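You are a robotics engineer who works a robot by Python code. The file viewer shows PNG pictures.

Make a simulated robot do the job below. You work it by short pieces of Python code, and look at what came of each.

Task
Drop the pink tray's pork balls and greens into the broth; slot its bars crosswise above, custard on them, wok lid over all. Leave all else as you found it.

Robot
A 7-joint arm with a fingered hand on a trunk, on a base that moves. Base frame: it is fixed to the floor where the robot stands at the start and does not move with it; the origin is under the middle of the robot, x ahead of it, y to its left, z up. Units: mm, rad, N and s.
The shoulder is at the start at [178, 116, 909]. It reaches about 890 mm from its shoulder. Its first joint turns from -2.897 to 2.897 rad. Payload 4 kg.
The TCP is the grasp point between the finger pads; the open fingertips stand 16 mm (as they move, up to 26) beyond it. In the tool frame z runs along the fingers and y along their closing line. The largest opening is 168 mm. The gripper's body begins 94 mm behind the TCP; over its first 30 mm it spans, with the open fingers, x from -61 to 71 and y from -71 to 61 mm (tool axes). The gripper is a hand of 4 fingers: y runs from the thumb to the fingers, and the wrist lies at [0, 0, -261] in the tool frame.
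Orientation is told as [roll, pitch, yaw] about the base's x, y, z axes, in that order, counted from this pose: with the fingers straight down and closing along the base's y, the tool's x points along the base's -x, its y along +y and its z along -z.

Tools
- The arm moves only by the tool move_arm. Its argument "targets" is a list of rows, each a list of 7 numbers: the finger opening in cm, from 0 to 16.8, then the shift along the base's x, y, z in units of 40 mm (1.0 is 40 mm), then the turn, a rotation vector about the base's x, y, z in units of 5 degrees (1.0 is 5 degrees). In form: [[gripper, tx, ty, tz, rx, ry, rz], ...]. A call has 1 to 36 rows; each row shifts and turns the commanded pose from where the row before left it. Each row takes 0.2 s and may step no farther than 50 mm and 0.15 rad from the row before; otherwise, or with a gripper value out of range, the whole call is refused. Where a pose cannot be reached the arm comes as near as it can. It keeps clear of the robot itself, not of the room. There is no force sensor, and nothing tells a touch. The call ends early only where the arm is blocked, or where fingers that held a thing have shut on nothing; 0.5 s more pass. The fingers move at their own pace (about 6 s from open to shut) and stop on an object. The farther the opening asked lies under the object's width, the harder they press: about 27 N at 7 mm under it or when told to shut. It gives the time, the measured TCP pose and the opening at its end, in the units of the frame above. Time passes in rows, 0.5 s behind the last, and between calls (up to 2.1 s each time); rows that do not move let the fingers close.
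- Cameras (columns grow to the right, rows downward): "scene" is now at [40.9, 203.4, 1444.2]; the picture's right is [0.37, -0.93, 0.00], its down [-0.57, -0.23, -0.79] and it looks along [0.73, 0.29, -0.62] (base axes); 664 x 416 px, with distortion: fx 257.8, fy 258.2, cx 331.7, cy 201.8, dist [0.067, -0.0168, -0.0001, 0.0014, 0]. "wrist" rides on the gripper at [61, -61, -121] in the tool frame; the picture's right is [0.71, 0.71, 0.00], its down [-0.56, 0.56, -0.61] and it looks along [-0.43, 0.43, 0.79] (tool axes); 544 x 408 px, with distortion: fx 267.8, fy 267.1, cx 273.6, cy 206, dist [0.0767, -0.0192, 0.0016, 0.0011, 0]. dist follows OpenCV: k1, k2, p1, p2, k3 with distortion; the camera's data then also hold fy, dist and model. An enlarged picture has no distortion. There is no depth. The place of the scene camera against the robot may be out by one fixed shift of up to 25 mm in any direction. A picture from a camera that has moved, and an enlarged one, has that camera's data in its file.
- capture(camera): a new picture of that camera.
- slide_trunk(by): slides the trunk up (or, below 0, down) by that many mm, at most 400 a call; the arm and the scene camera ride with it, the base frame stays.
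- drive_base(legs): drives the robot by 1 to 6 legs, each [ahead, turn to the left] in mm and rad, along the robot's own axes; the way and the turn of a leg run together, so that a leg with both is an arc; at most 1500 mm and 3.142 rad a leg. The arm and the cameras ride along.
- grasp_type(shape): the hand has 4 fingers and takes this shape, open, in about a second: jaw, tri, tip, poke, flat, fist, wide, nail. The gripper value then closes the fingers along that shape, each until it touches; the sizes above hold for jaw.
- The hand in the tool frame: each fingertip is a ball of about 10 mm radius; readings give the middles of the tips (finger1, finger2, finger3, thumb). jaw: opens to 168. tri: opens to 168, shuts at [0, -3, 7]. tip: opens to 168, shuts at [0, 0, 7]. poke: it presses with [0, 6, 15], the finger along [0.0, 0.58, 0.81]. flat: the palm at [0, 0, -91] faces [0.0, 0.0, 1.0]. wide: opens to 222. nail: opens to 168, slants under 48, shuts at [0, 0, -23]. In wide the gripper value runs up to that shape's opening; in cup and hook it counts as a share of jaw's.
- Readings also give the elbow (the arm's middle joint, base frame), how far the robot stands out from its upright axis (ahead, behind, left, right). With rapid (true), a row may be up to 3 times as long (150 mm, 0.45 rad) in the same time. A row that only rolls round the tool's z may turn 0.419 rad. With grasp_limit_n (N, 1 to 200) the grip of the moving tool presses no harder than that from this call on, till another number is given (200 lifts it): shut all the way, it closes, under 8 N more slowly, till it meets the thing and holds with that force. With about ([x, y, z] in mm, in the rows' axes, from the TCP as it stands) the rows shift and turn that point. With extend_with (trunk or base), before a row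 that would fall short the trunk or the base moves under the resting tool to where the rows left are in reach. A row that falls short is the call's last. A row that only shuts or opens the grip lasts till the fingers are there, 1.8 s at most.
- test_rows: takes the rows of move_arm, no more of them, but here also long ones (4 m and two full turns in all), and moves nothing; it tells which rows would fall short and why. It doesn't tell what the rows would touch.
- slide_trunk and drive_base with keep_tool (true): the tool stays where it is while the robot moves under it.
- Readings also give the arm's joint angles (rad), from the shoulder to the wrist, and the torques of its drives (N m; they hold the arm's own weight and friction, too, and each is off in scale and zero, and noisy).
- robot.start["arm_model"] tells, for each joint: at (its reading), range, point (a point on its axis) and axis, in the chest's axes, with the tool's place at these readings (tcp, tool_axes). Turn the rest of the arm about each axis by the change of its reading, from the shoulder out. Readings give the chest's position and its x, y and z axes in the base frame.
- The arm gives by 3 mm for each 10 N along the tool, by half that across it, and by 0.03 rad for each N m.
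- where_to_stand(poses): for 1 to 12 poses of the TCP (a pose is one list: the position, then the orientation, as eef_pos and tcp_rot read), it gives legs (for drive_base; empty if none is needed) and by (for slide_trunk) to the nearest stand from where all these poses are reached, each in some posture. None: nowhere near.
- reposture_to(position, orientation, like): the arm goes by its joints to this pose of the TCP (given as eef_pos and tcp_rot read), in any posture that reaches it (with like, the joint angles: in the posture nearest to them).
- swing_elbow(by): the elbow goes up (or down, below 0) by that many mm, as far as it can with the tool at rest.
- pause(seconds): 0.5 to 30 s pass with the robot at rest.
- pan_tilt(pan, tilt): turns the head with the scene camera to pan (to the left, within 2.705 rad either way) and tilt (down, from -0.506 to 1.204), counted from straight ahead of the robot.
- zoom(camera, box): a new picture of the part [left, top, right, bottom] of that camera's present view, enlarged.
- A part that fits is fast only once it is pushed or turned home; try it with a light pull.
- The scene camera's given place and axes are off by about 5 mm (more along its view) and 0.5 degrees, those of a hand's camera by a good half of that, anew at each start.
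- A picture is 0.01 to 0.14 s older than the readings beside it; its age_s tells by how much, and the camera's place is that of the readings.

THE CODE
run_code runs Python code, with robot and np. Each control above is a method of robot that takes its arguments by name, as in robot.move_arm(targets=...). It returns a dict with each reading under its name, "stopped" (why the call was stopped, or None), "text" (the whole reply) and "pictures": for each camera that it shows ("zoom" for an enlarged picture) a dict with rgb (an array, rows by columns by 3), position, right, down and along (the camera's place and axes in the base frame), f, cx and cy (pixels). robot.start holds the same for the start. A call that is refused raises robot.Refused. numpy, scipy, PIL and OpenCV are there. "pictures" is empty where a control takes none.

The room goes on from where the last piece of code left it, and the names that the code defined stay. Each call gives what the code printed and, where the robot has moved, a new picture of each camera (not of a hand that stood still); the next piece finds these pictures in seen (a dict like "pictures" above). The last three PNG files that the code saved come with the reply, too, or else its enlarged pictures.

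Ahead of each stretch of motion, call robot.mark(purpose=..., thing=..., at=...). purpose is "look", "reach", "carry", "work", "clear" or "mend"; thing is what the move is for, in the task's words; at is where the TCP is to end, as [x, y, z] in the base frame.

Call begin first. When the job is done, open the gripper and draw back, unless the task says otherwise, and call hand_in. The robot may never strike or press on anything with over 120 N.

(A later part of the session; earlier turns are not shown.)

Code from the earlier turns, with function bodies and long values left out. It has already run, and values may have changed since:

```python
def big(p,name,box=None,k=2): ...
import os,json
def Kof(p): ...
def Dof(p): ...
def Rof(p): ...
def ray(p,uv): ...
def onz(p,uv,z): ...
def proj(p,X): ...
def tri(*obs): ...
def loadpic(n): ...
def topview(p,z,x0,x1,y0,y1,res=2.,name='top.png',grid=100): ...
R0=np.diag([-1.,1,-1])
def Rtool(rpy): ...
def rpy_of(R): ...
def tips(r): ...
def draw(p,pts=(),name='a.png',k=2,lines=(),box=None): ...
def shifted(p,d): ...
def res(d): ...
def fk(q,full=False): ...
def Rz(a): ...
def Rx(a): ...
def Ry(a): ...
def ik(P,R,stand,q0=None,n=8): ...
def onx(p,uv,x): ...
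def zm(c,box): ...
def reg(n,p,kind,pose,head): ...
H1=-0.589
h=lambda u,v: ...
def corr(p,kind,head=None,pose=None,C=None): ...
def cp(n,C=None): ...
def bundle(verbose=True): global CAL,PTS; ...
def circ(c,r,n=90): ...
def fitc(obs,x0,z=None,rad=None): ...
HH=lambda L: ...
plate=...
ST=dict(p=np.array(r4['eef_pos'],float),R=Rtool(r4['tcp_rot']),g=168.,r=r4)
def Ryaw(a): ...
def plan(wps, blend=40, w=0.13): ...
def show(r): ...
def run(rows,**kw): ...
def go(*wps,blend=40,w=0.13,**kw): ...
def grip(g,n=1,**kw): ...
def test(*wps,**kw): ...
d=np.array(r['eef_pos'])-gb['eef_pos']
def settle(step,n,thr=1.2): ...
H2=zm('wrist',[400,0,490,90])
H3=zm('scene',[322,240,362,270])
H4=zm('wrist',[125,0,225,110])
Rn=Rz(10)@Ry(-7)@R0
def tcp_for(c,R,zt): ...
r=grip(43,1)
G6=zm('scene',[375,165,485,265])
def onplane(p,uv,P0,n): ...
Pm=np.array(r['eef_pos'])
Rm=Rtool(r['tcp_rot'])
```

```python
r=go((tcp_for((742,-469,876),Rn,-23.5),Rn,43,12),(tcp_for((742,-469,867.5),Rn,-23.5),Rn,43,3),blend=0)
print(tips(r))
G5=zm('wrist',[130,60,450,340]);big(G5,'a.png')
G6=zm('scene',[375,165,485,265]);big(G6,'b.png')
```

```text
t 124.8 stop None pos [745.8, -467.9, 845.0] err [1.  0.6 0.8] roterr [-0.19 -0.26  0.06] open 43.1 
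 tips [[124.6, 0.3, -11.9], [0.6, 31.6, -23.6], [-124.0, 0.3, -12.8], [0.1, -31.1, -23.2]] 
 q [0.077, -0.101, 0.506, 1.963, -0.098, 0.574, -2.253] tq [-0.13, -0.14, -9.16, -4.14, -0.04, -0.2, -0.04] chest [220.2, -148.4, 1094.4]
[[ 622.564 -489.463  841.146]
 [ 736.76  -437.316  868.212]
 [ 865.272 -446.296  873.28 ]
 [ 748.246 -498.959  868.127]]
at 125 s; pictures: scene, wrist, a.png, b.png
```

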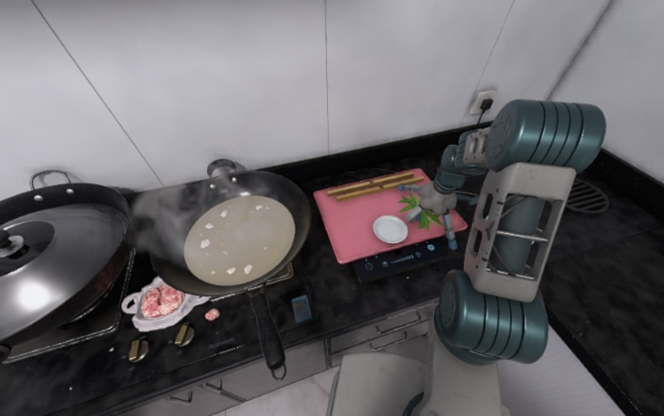

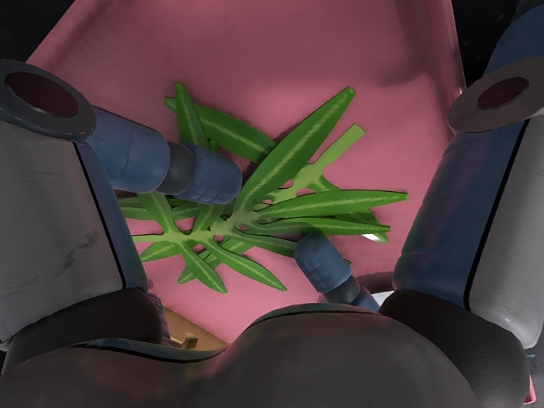

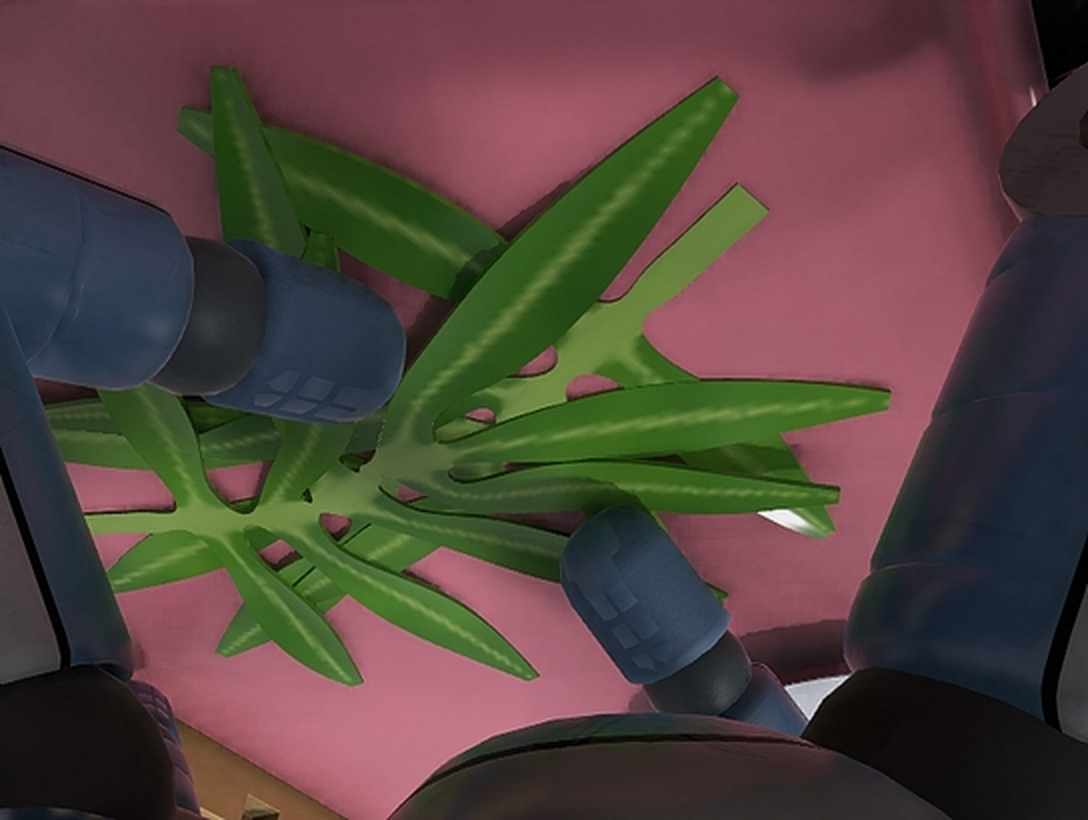

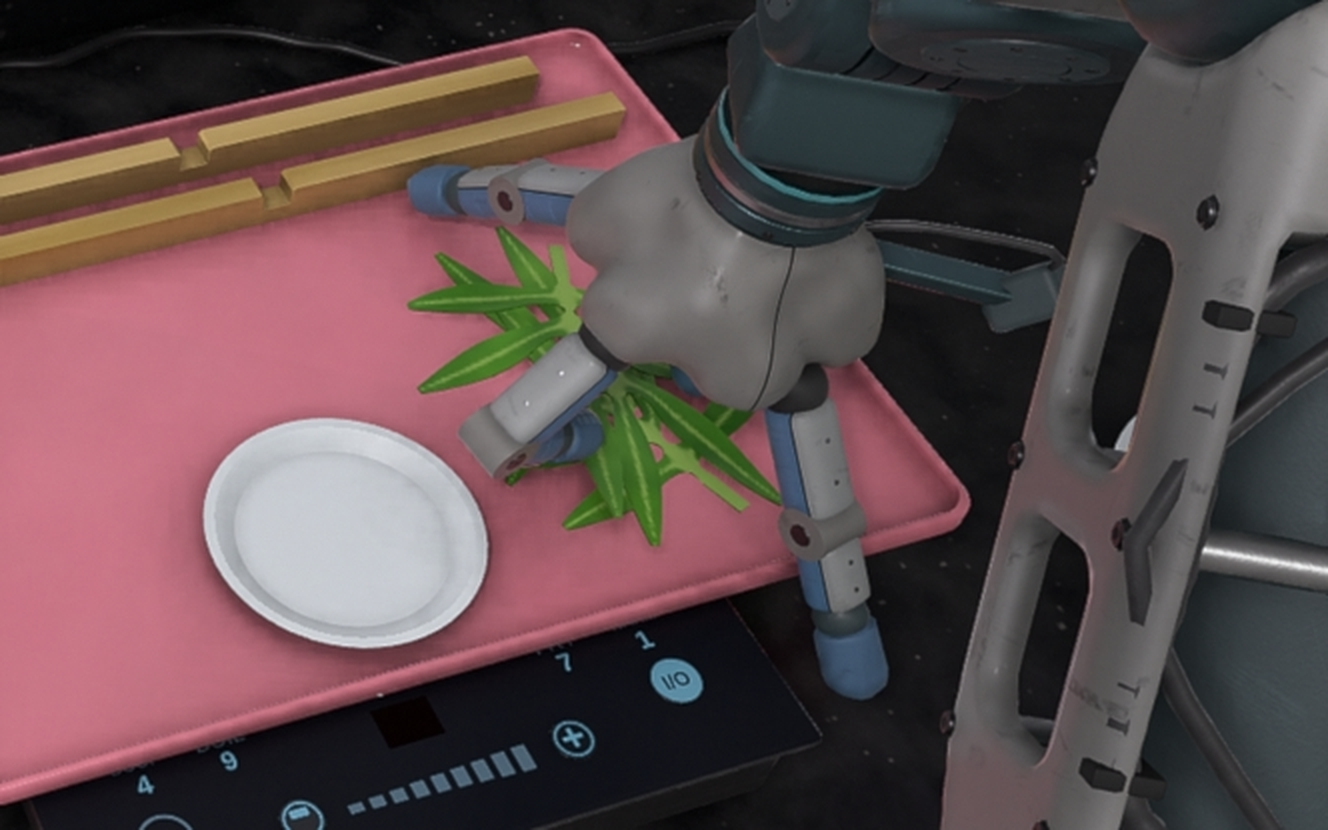

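```python
try:
    r=run([[4.3,0,0,-1.2/40,0,0,0],[0,0,0,0,0,0,0],[0,0,0,0,0,0,0]],grasp_limit_n=8)
except RuntimeError: r=ST['r']
print(tips(r))
G5=zm('wrist',[130,60,450,340]);big(G5,'a.png')
G6=zm('scene',[385,180,465,240]);big(G6,'b.png')
```

```text
t 128.1 stop None pos [745.1, -467.5, 844.3] err [0.3 1.  1.3] roterr [-0.03 -0.46  0.01] open 6.6 
 tips [[113.0, 0.0, -3.4], [0.2, 1.9, -25.7], [-114.7, 0.3, -5.7], [-0.1, -20.0, -25.5]] 
 q [0.077, -0.101, 0.508, 1.969, -0.103, 0.565, -2.253] tq [0.44, -0.12, -9.03, -4.51, -0.17, -0.46, -0.09] chest [220.0, -148.5, 1094.3]
[[ 634.33  -487.078  833.023]
 [ 741.285 -466.193  869.753]
 [ 856.313 -447.52   864.82 ]
 [ 745.411 -487.703  869.637]]
at 128 s; pictures: scene, wrist, a.png, b.png
```

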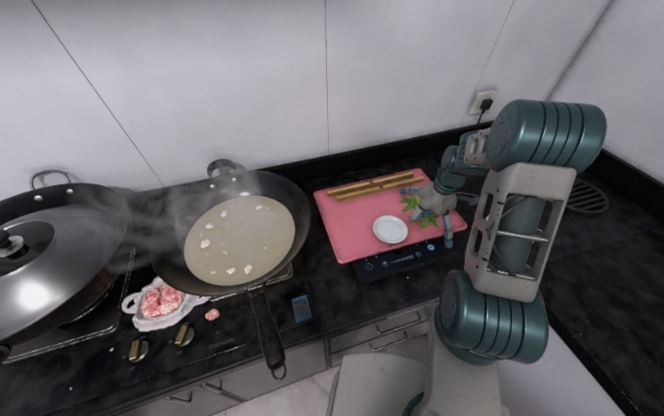

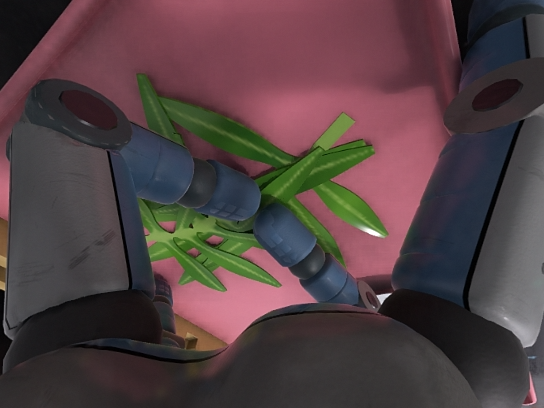

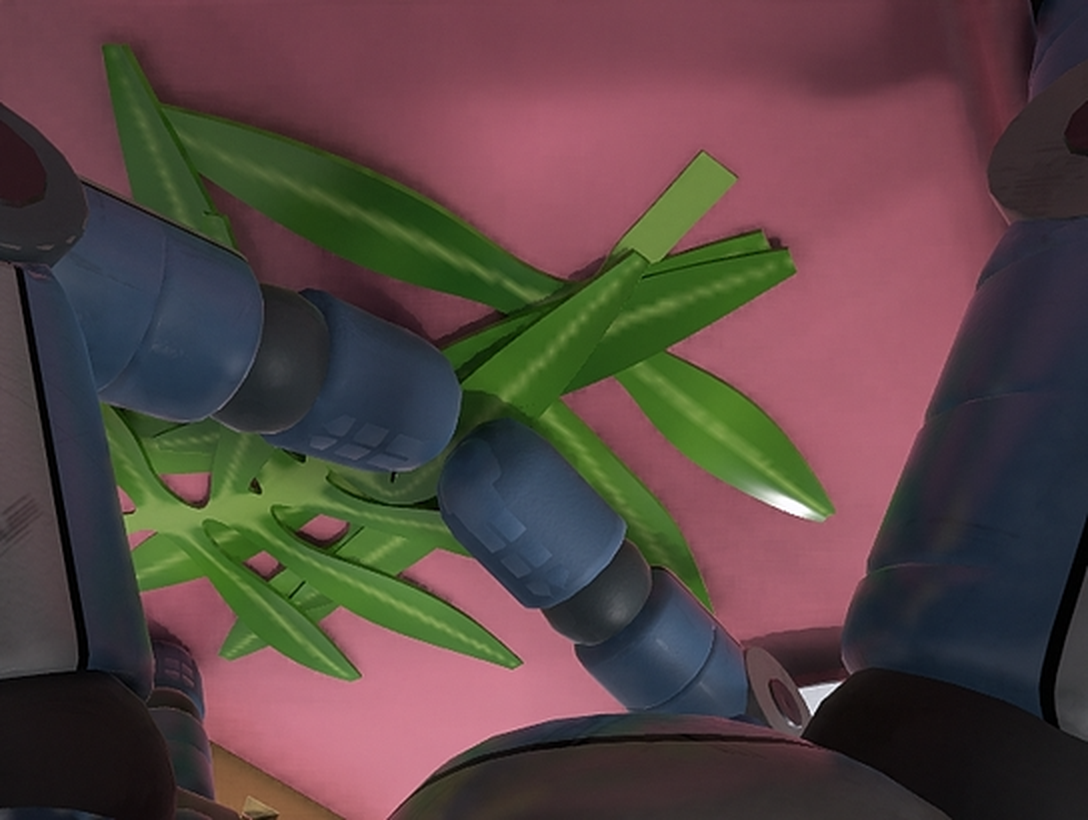

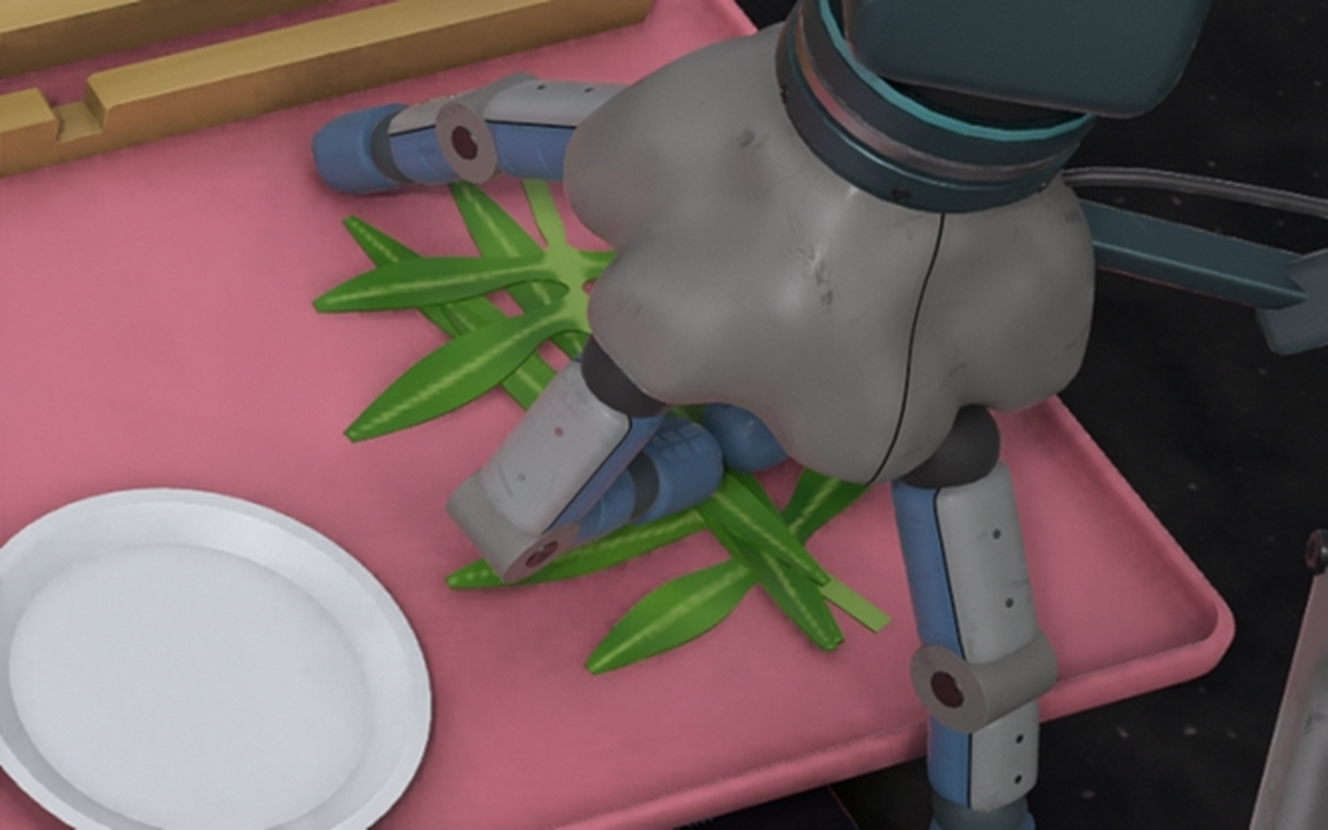

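```python
robot.mark(purpose="carry", thing="greens", at=[843,96,950])
try:
    r=run([[0,0,0,z/40,0,0,0] for z in (2,4,6,8,8,6,3)])
except RuntimeError: r=ST['r']
print(tips(r))
G5=zm('wrist',[130,20,450,300]);big(G5,'a.png')
G6=zm('scene',[385,175,465,235]);big(G6,'b.png')
```

```text
t 129.2 stop stopped in row 4: the held thing left the tool; the commanded pose is now the measured one pos [744.7, -466.7, 859.4] err [ -0.1   1.8 -20.6] roterr [-0.01 -0.28  0.08] open 2.9 
 tips [[105.1, 0.0, 1.1], [0.2, 1.9, -25.7], [-103.7, 0.1, 1.6], [-0.3, -17.2, -24.3]] 
 q [0.079, -0.103, 0.471, 1.96, -0.103, 0.613, -2.246] tq [-0.88, -0.39, -9.76, -6.02, -0.21, -0.7, -0.05] chest [220.1, -148.5, 1094.3]
time_s: 129.2
eef_pos: [744.7, -466.7, 859.4]
tcp_rot: [-0.001, -0.127, 0.176]
opening: 2.9
shape: nail
fingertips: [[105.1, 0.0, 1.1], [0.2, 1.9, -25.7], [-103.7, 0.1, 1.6], [-0.3, -17.2, -24.3]]
joint angles: [0.079, -0.103, 0.471, 1.96, -0.103, 0.613, -2.246]
joint torques: [-0.88, -0.39, -9.76, -6.02, -0.21, -0.7, -0.05]
elbow: [528.7, -366.9, 1311.3]
joints allow a turn about the tool's z of: [5.411, -0.873]
trunk travel left (down, up): [-578.0, 12.0]
robot x, y, heading: [222.9, -150.8, -0.589]
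stands out: [705.0, 261.0, 267.0, 267.0]
chest position: [220.1, -148.5, 1094.3]
chest axes: [[0.8311, -0.5561, 0.0002], [0.5561, 0.8311, 0.0], [-0.0002, 0.0001, 1.0]]
head pan, tilt: [0.25, 0.848]
stopped in row 4: the held thing left the tool; the commanded pose is now the measured one
[[ 642.194 -484.931  844.997]
 [ 740.963 -465.409  884.866]
 [ 846.158 -448.557  870.947]
 [ 744.968 -484.098  883.559]]
at 129 s; pictures: scene, wrist, a.png, b.png
```

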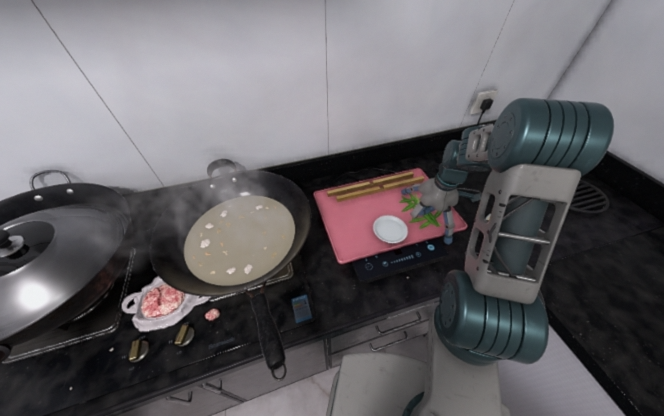

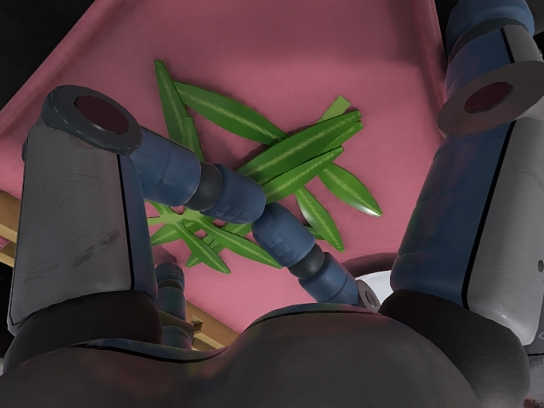

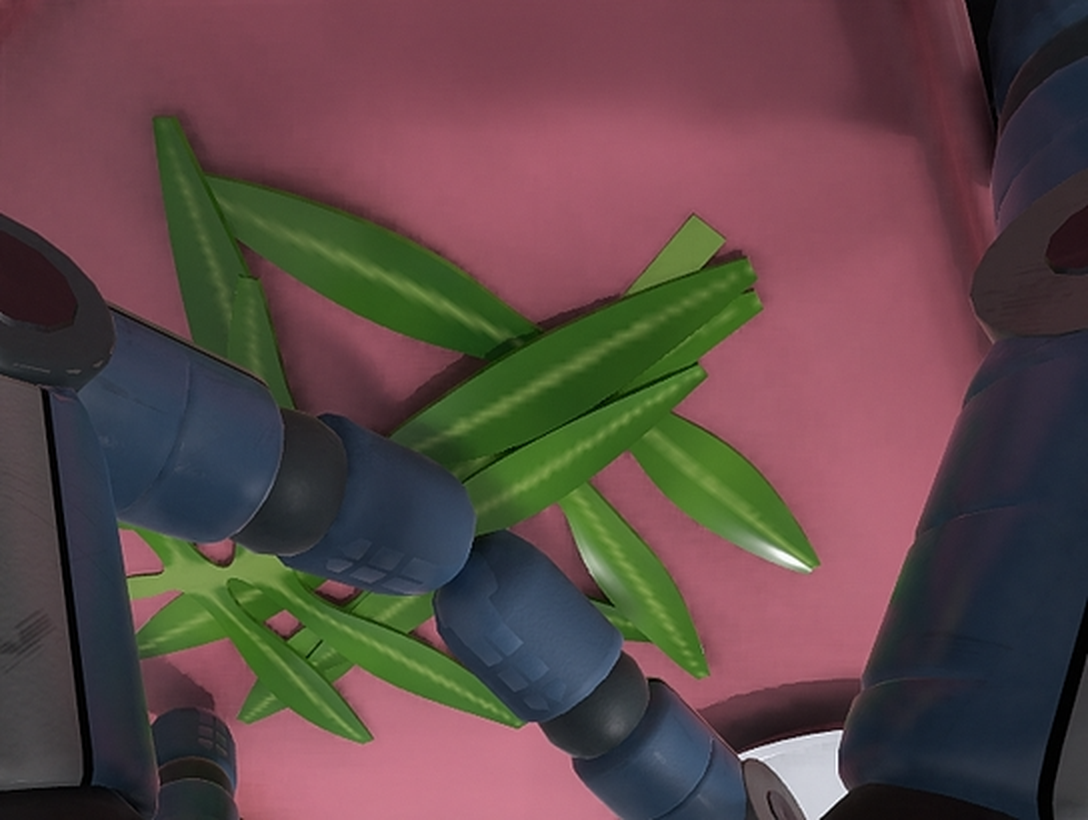

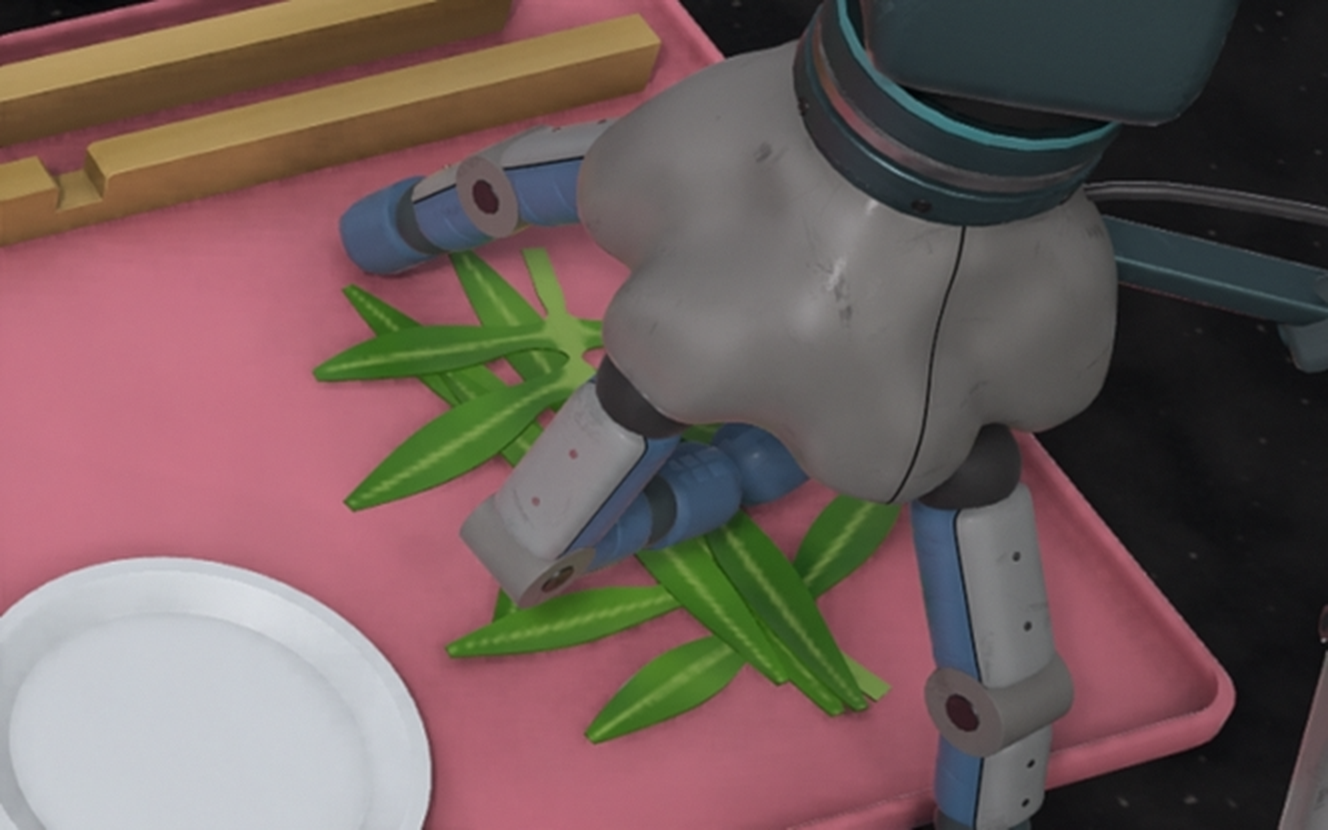

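```python
robot.mark(purpose="mend", thing="greens", at=[745,-468,860])
r=grip(46,2,grasp_limit_n=200)
fs=sorted(f[:-4] for f in os.listdir('pics') if f.endswith('zoom.png'));print(fs[-6:])
pw=corr(loadpic(fs[-4]),'w');ps=corr(loadpic(fs[-3]),'s',pose='s4')
for a,b in [((640,256),(828,582)),((792,260),(832,648)),((765,238),(842,640)),((720,163),(883,626)),((465,385),(722,478)),((535,415),(705,515))]: print(tri((pw,h(*a)),(ps,h(*b))))
G5=zm('wrist',[130,40,450,320]);big(G5,'a.png');reg('G12',G5,'w','w16',H1)
topview(cp('G12'),859,660,880,-590,-370,res=0.25,name='c.png',grid=20);
G6=zm('wrist',[170,130,370,320]);draw(corr(G6,'w'),tips(r),'b.png')
```

```text
t 130.4 stop None pos [745.0, -466.7, 859.2] err [ 0.3  0.  -0.2] roterr [0.09 0.13 0.01] open 45.5 
 tips [[123.6, -0.1, -12.3], [-0.2, 33.5, -23.0], [-124.5, -0.8, -13.8], [0.0, -31.6, -23.6]] 
 q [0.077, -0.103, 0.471, 1.958, -0.103, 0.616, -2.248] tq [0.34, 0.06, -9.55, -5.2, -0.11, -0.21, -0.04] chest [220.4, -148.6, 1094.3]
['148_zoom', '149_zoom', '152_zoom', '153_zoom', '156_zoom', '157_zoom']
(array([ 706.948, -485.682,  860.099]), array([0.518, 0.518]))
(array([ 690.34 , -475.195,  860.8  ]), array([0.547, 0.547]))
(array([ 692.092, -479.378,  859.707]), array([0.563, 0.563]))
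(array([ 692.86 , -491.239,  858.548]), array([0.455, 0.455]))
(array([ 740.958, -479.784,  860.459]), array([0.362, 0.362]))
(array([ 733.514, -469.766,  861.052]), array([1.32, 1.32]))
at 130 s; pictures: scene, wrist, a.png, c.png, b.png
```

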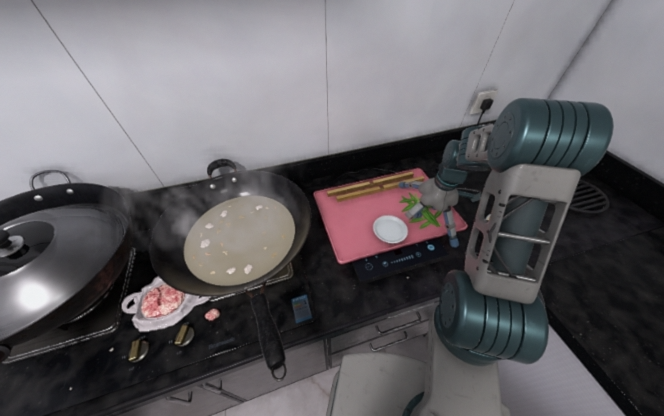

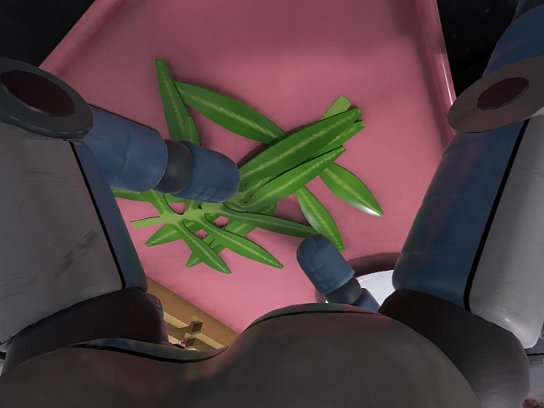

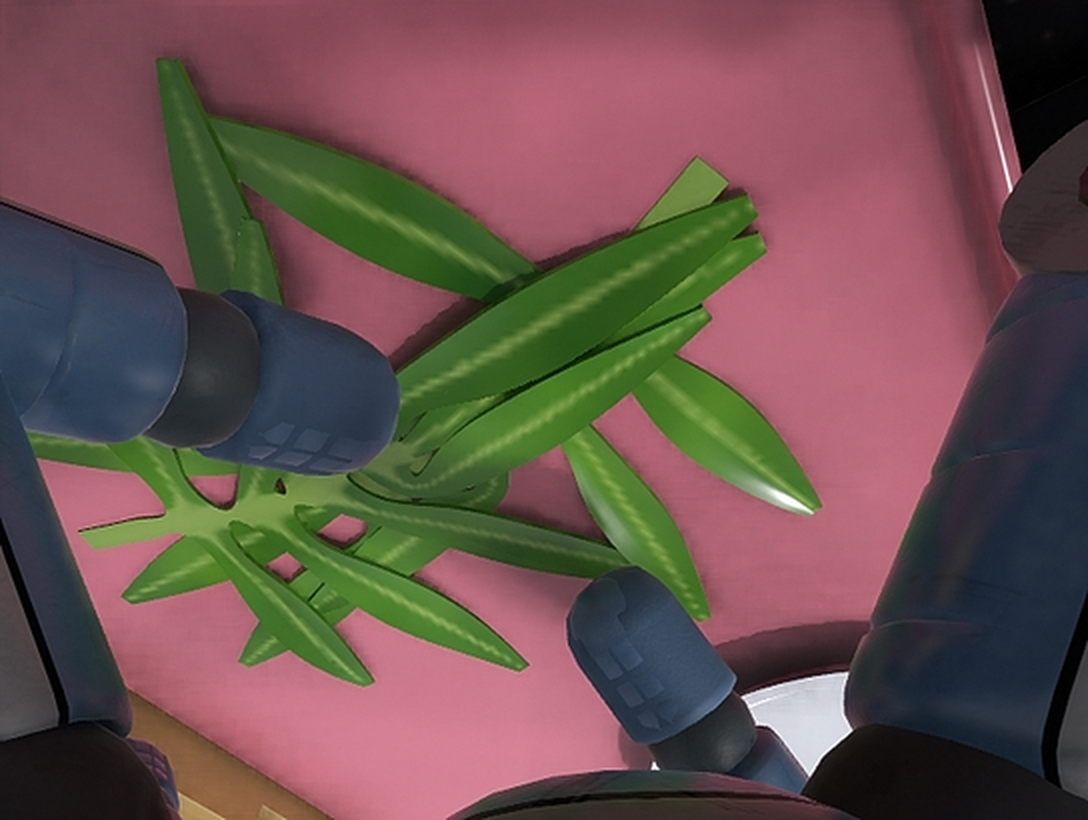

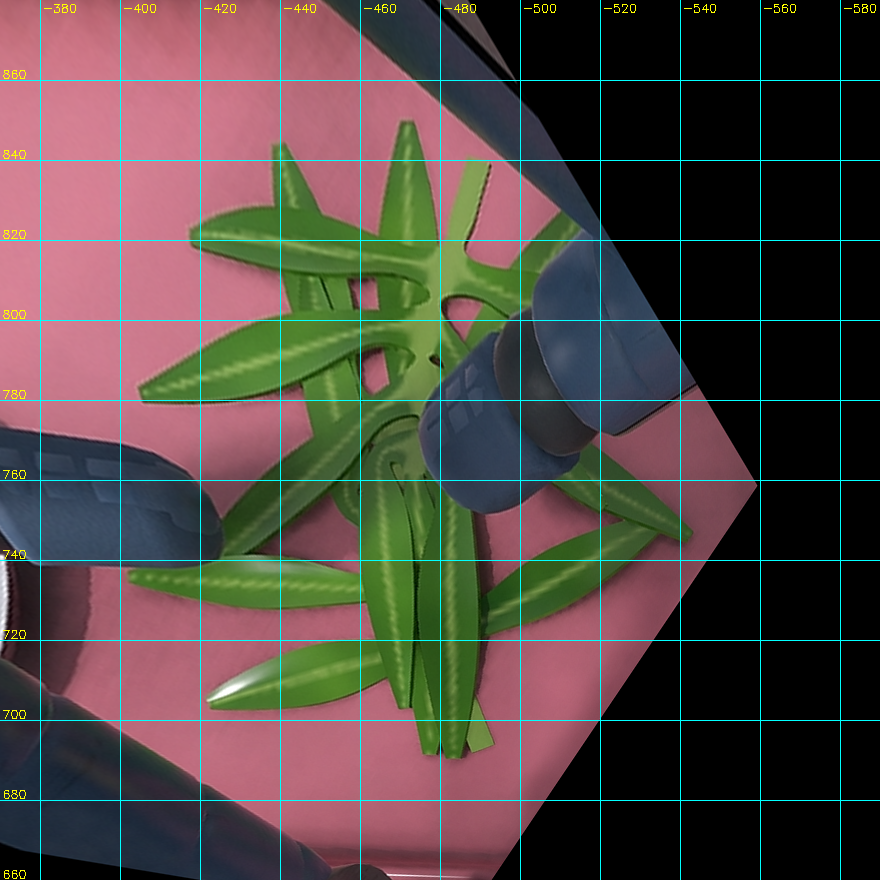

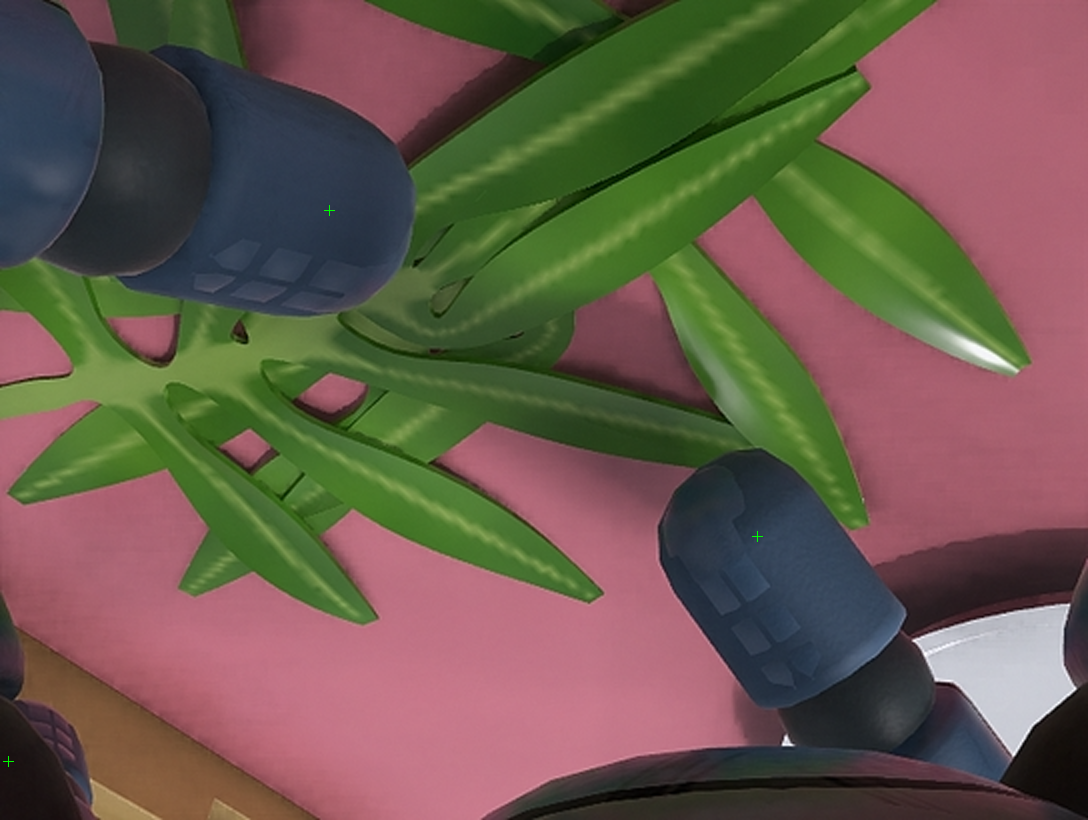

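```python
r=go(((745,-467,915),None,None,18),((738,-420,945),Ryaw(-15),None,25),blend=25)
show(robot.grasp_type(shape='jaw'));ST['g']=168
robot.mark(purpose="reach", thing="plate in the way of the greens", at=[727,-334,875])
r=go(((728,-336,935),Ryaw(-45),122,28),((727.5,-334.5,905),None,122,14),blend=25)
J1=zm('wrist',[110,20,430,300]);reg('J1',J1,'w','w17',H1)
draw(cp('J1'),lines=[circ(plate[0],plate[0][3])]+[np.array([[x,y,z] for x,y in ((669.5,-270),(666.5,-400))]) for z in (862,)],name='a.png')
```

```text
t 132.7 stop None pos [739.1, -421.2, 945.4] err [ 1.1 -1.2  0.4] roterr [-0.03  0.13 -0.18] open 45.5 
 tips [[123.6, -0.1, -12.3], [-0.2, 33.5, -23.0], [-124.5, -0.8, -13.8], [0.0, -31.6, -23.6]] 
 q [-0.068, -0.075, 0.267, 1.899, 0.003, 0.977, -1.754] tq [-0.09, 0.51, -8.56, -5.98, 0.0, 0.1, -0.01] chest [220.3, -148.6, 1094.3]
t 133.6 stop None pos [739.3, -421.3, 945.2] err [ 1.3 -1.3  0.2] roterr [ 0.11  0.21 -0.07] open 165.9 
 tips [[93.9, -0.3, 5.9], [0.0, 93.4, 6.4], [-94.6, -0.3, 6.4], [0.3, -90.2, 6.4]] 
 q [-0.068, -0.075, 0.269, 1.897, 0.002, 0.979, -1.756] tq [0.31, 0.14, -8.76, -6.06, 0.09, 0.07, -0.04] chest [220.4, -148.5, 1094.3]
t 135.5 stop None pos [728.2, -336.6, 904.7] err [ 0.7 -2.1 -0.3] roterr [-0.24  0.08  0.02] open 121.5 
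 tips [[70.8, 0.4, 7.8], [0.3, 69.5, 7.7], [-69.0, 0.6, 7.0], [0.2, -70.0, 7.5]] 
 q [-0.258, -0.016, 0.206, 2.152, 0.005, 0.782, -1.107] tq [0.46, -0.1, -7.71, -5.12, -0.02, -0.04, -0.05] chest [220.4, -148.5, 1094.3]
at 136 s; pictures: scene, wrist, a.png
```

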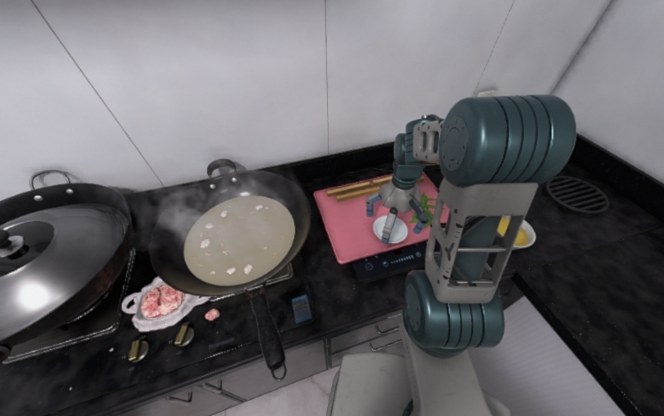

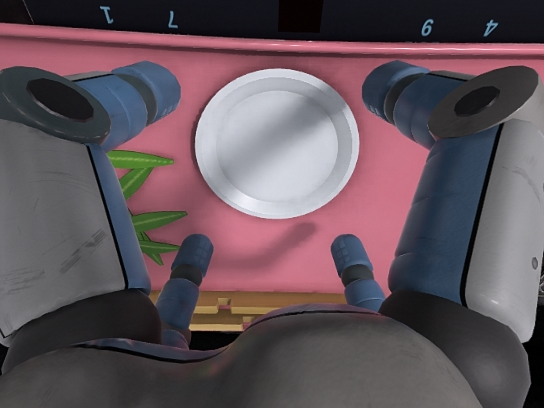

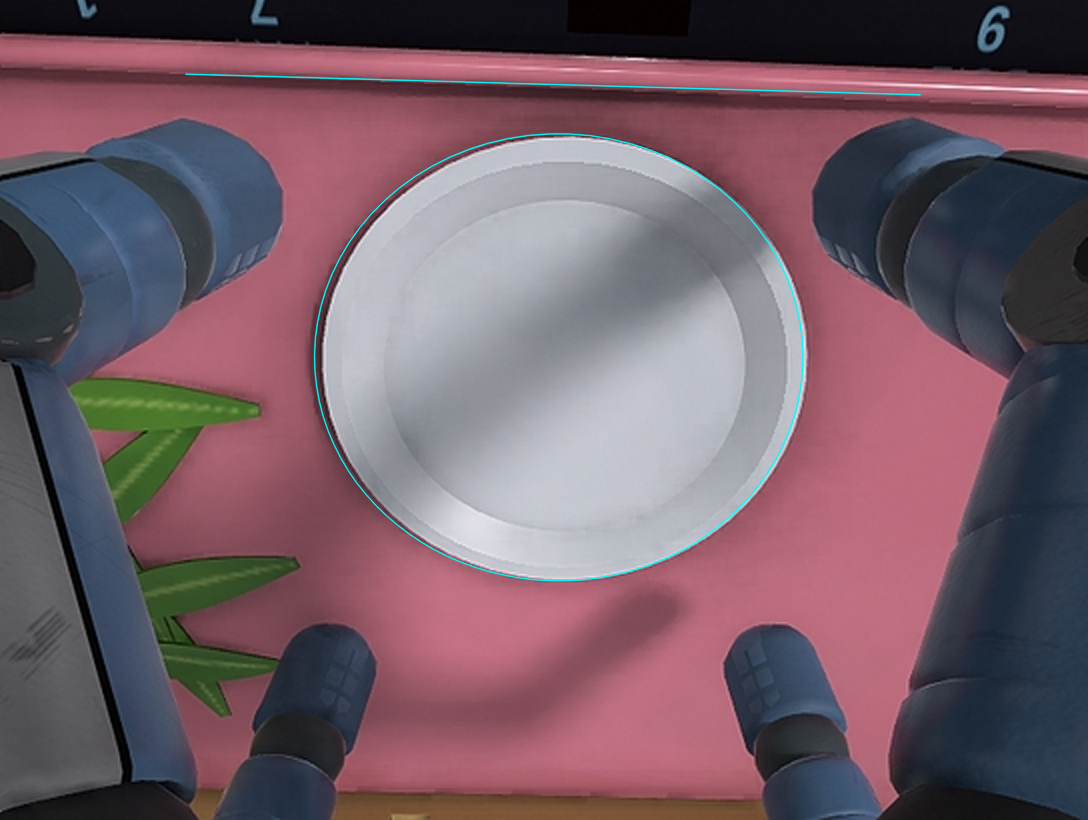

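```python
plate=fitc([(cp('A1'),HH([(579,515),(620,440),(700,420),(810,462),(864,550),(820,630),(745,650),(630,610)])),(cp('J1'),HH([(322,355),(562,137),(807,355),(565,581)])),(cp('B1'),HH([(255,305),(490,63),(709,285),(475,527)])),(cp('C1a'),HH([(350,267),(616,495),(375,710)]))],[727,-335,865,55]);print('plate',plate)
J2=zm('scene',[345,240,375,262]);reg('J2',J2,'s','s4',H1)
def xz(p,uv):
    out=[]
    for z in (854,857,860,862,864,866):
        P=onz(p,uv,z);out.append(round(P[0]-(P[1]+335)*0.026,1))
    return out
print('J1 outer',xz(cp('J1'),h(544,54)));print('J1 line',xz(cp('J1'),h(544,87)))
print('Z4 top sil',xz(cp('Z4'),h(700,612)),'bottom',xz(cp('Z4'),h(700,640)))
print('A2 outer',xz(cp('A2'),h(560,103)),'line',xz(cp('A2'),h(560,120)))
draw(cp('J2'),lines=[np.array([[x+(y+335)*0.026,y,z] for y in ys]) for x,z,ys in [(668.5,862,(-190,-200)),(667.8,864,(-205,-215)),(669,860,(-220,-230)),(667.2,866,(-235,-245))]],name='a.png')
```

```text
plate (array([ 726.7, -334.1,  867.2,   52.1]), 0.74)
J1 outer [np.float64(664.4), np.float64(664.1), np.float64(663.7), np.float64(663.5), np.float64(663.3), np.float64(663.0)]
J1 line [np.float64(669.7), np.float64(669.2), np.float64(668.8), np.float64(668.5), np.float64(668.2), np.float64(667.9)]
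Z4 top sil [np.float64(672.5), np.float64(669.1), np.float64(665.7), np.float64(663.4), np.float64(661.2), np.float64(658.9)] bottom [np.float64(663.2), np.float64(659.9), np.float64(656.5), np.float64(654.3), np.float64(652.1), np.float64(649.9)]
A2 outer [np.float64(665.1), np.float64(664.2), np.float64(663.3), np.float64(662.8), np.float64(662.2), np.float64(661.6)] line [np.float64(670.9), np.float64(670.0), np.float64(669.1), np.float64(668.5), np.float64(667.9), np.float64(667.3)]
at 136 s; pictures: a.png
```

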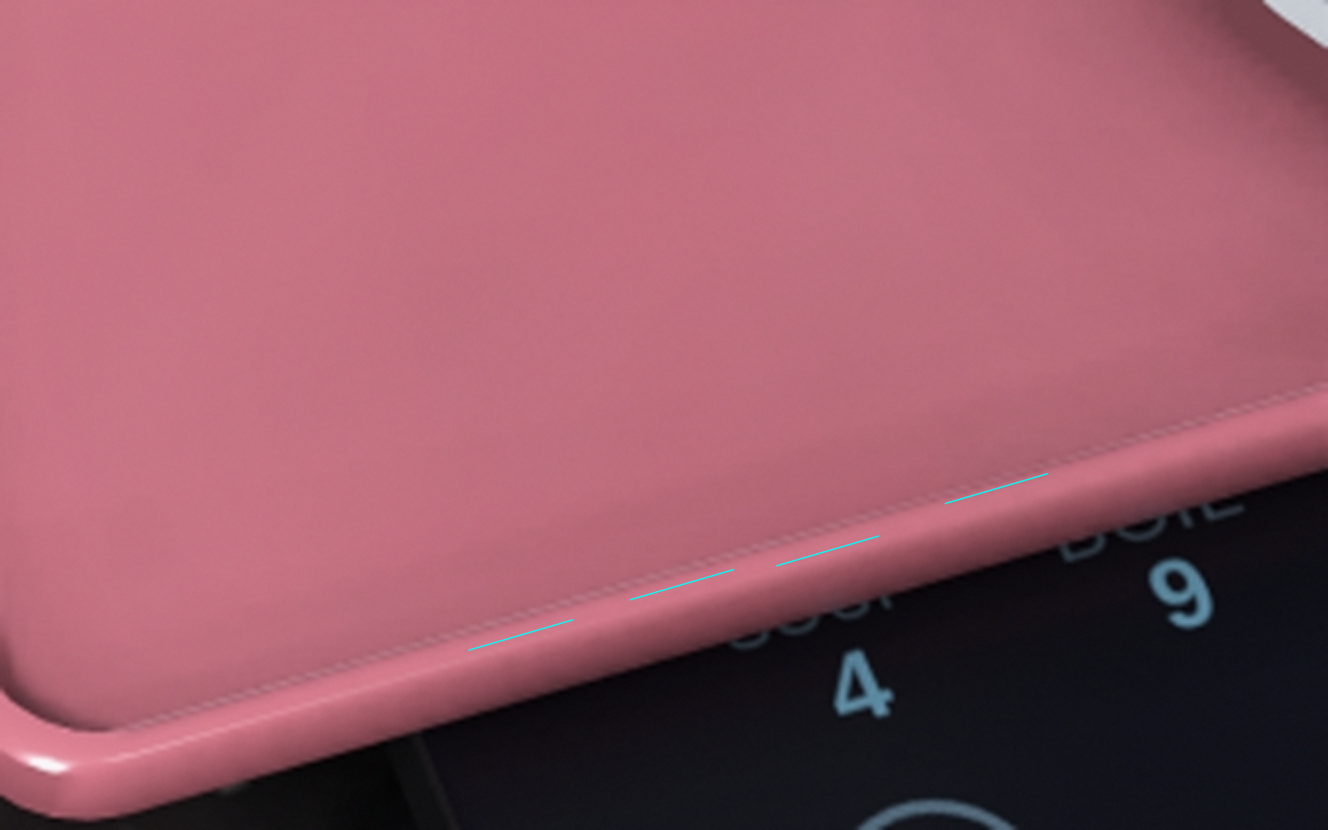

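```python
def xz(p,uv,zs): return [round(float(onz(p,uv,z)[0]-(onz(p,uv,z)[1]+335)*0.026),1) for z in zs]
print('top',xz(cp('J2'),h(700,553),(862,864,866,868,870)),'bottom',xz(cp('J2'),h(720,637),(852,854,856,858)))
PLATE0=plate[0].copy()
r=go(((726.5,-332.8,875),None,119,10))
r=grip(0,2,grasp_limit_n=12);gp=r
assert 88<r['opening']<112
robot.mark(purpose="carry", thing="plate in the way of the greens", at=[592,-535,820])
r=go(((726.5,-332.8,905),None,None,9))
J1=zm('wrist',[110,20,430,300]);d=np.array(r['eef_pos'])-gp['eef_pos']
draw(corr(J1,'w'),lines=[circ(plate[0][:3]+d,plate[0][3])],name='a.png')
J3=zm('scene',[350,185,450,260]);draw(corr(J3,'s',pose='s4'),lines=[circ(plate[0][:3]+d,plate[0][3])],name='b.png')
```

```text
top [671.2, 670.2, 669.2, 668.2, 667.2] bottom [667.8, 666.8, 665.8, 664.8]
t 136.9 stop None pos [726.9, -335.2, 874.4] err [ 0.4 -2.4 -0.6] roterr [-0.36 -0.04  0.02] open 119.4 
 tips [[69.1, -0.9, 7.2], [0.1, 68.7, 7.0], [-68.8, 0.4, 6.7], [0.4, -68.6, 7.1]] 
 q [-0.258, -0.019, 0.281, 2.18, 0.005, 0.679, -1.101] tq [0.38, 0.02, -7.65, -4.65, 0.06, -0.05, -0.04] chest [220.4, -148.5, 1094.3]
t 139.0 stop None pos [728.5, -334.4, 881.8] err [ 2.  -1.6  6.8] roterr [-0.04 -0.2   0.14] open 79.6 
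 tips [[49.3, -0.1, 5.8], [0.2, 47.1, 6.0], [-45.6, 0.0, 5.4], [0.6, -48.1, 5.1]] 
 q [-0.258, -0.019, 0.267, 2.173, 0.002, 0.698, -1.101] tq [0.91, 0.39, -3.87, -2.59, 0.37, -0.56, -0.08] chest [221.0, -149.6, 1093.7]
Traceback (most recent call last):
  File "code54", line 7, in <module>
    assert 88<r['opening']<112
           ^^^^^^^^^^^^^^^^^^^
AssertionError
at 139 s; pictures: scene, wrist
```

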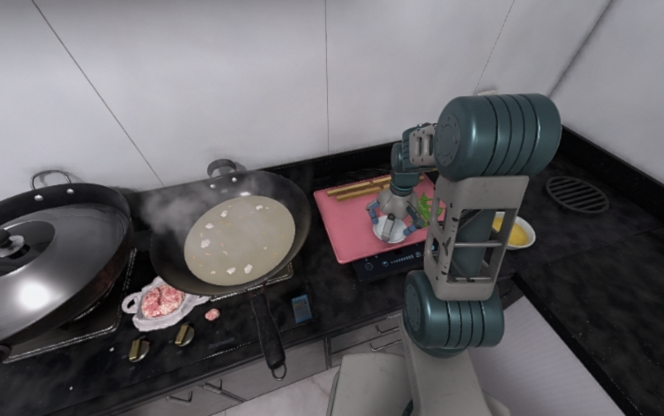

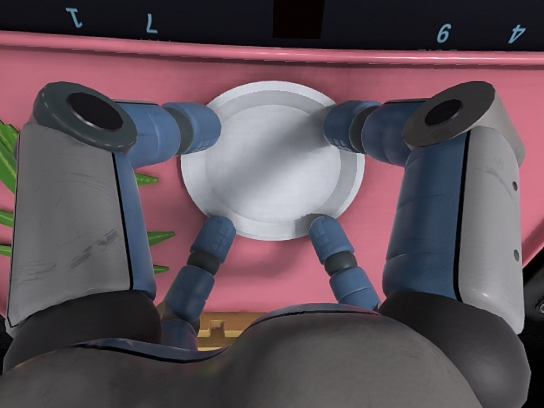

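```python
robot.mark(purpose="work", thing="plate in the way of the greens", at=[833,-218,880])
r=run([[8.4,0,0,3/40,0,0,0],[8.4,0,0,6/40,0,0,0],[5.8,0,0,0.01,0,0,0],[5.8,0,0,0,0,0,0],[5.8,0,0,-3/40,0,0,0],[5.8,0,0,-2.5/40,0,0,0]],grasp_limit_n=200)
print(tips(r))
r=go(((779,-274,ST['p'][2]),None,58,10))
J1=zm('wrist',[110,20,430,300]);big(J1,'a.png')
```

```text
t 140.4 stop stopped in row 5: the held thing left the tool; the commanded pose is now the measured one pos [727.9, -334.0, 882.9] err [ 1.4 -1.2  4. ] roterr [-0.24 -0.    0.02] open 54.3 
 tips [[23.4, -0.5, 1.1], [-0.1, 24.4, 2.4], [-24.8, 0.2, 1.2], [-0.6, -32.1, 3.1]] 
 q [-0.258, -0.019, 0.258, 2.176, 0.005, 0.705, -1.101] tq [0.52, -0.07, -7.53, -5.32, 0.06, -0.06, -0.05] chest [221.0, -149.1, 1094.6]
time_s: 140.4
eef_pos: [727.9, -334.0, 882.9]
tcp_rot: [-0.003, -0.003, -0.785]
opening: 54.3
shape: jaw
fingertips: [[23.4, -0.5, 1.1], [-0.1, 24.4, 2.4], [-24.8, 0.2, 1.2], [-0.6, -32.1, 3.1]]
joint angles: [-0.258, -0.019, 0.258, 2.176, 0.005, 0.705, -1.101]
joint torques: [0.52, -0.07, -7.53, -5.32, 0.06, -0.06, -0.05]
elbow: [523.6, -269.4, 1340.5]
joints allow a turn about the tool's z of: [4.363, -2.094]
trunk travel left (down, up): [-578.0, 12.0]
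robot x, y, heading: [222.9, -150.8, -0.589]
stands out: [603.0, 261.0, 267.0, 267.0]
chest position: [221.0, -149.1, 1094.6]
chest axes: [[0.831, -0.5563, -0.0001], [0.5563, 0.831, -0.0001], [0.0001, 0.0, 1.0]]
head pan, tilt: [0.25, 0.848]
stopped in row 5: the held thing left the tool; the commanded pose is now the measured one
Traceback (most recent call last):
  File "code55", line 3, in <module>
    r=run([[8.4,0,0,3/40,0,0,0],[8.4,0,0,6/40,0,0,0],[5.8,0,0,0.01,0,0,0],[5.8,0,0,0,0,0,0],[5.8,0,0,-3/40,0,0,0],[5.8,0,0,-2.5/40,0,0,0]],grasp_limit_n=200)
  File "code19", line 34, in run
    print(r['text']);ST['p']=np.array(r['eef_pos'],float);ST['R']=Rtool(r['tcp_rot']);raise RuntimeError('stopped')
                                                                                      ^^^^^^^^^^^^^^^^^^^^^^^^^^^^^
RuntimeError: stopped
at 140 s; pictures: scene, wrist
```

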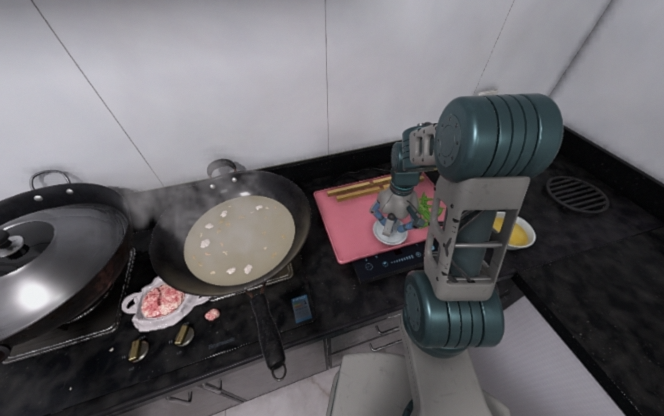

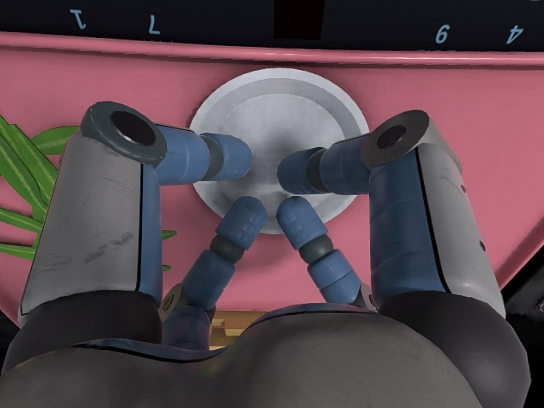

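```python
r=grip(60,2)
J1=zm('wrist',[110,20,430,300]);draw(corr(J1,'w'),lines=[circ(plate[0],plate[0][3])],name='a.png')
J3=zm('scene',[350,185,450,260]);draw(corr(J3,'s',pose='s4'),lines=[circ(plate[0],plate[0][3])],name='b.png')
```

```text
t 141.3 stop None pos [727.7, -333.7, 883.3] err [-0.2  0.3  0.4] roterr [0. 0. 0.] open 60.0 
 tips [[40.1, 0.0, 5.6], [0.4, 38.7, 6.5], [-38.3, -0.7, 6.4], [-0.2, -40.1, 6.6]] 
 q [-0.258, -0.021, 0.257, 2.176, 0.005, 0.705, -1.101] tq [0.65, 0.3, -7.69, -5.06, 0.22, -0.37, -0.03] chest [220.7, -149.0, 1094.6]
at 141 s; pictures: scene, wrist, a.png, b.png
```

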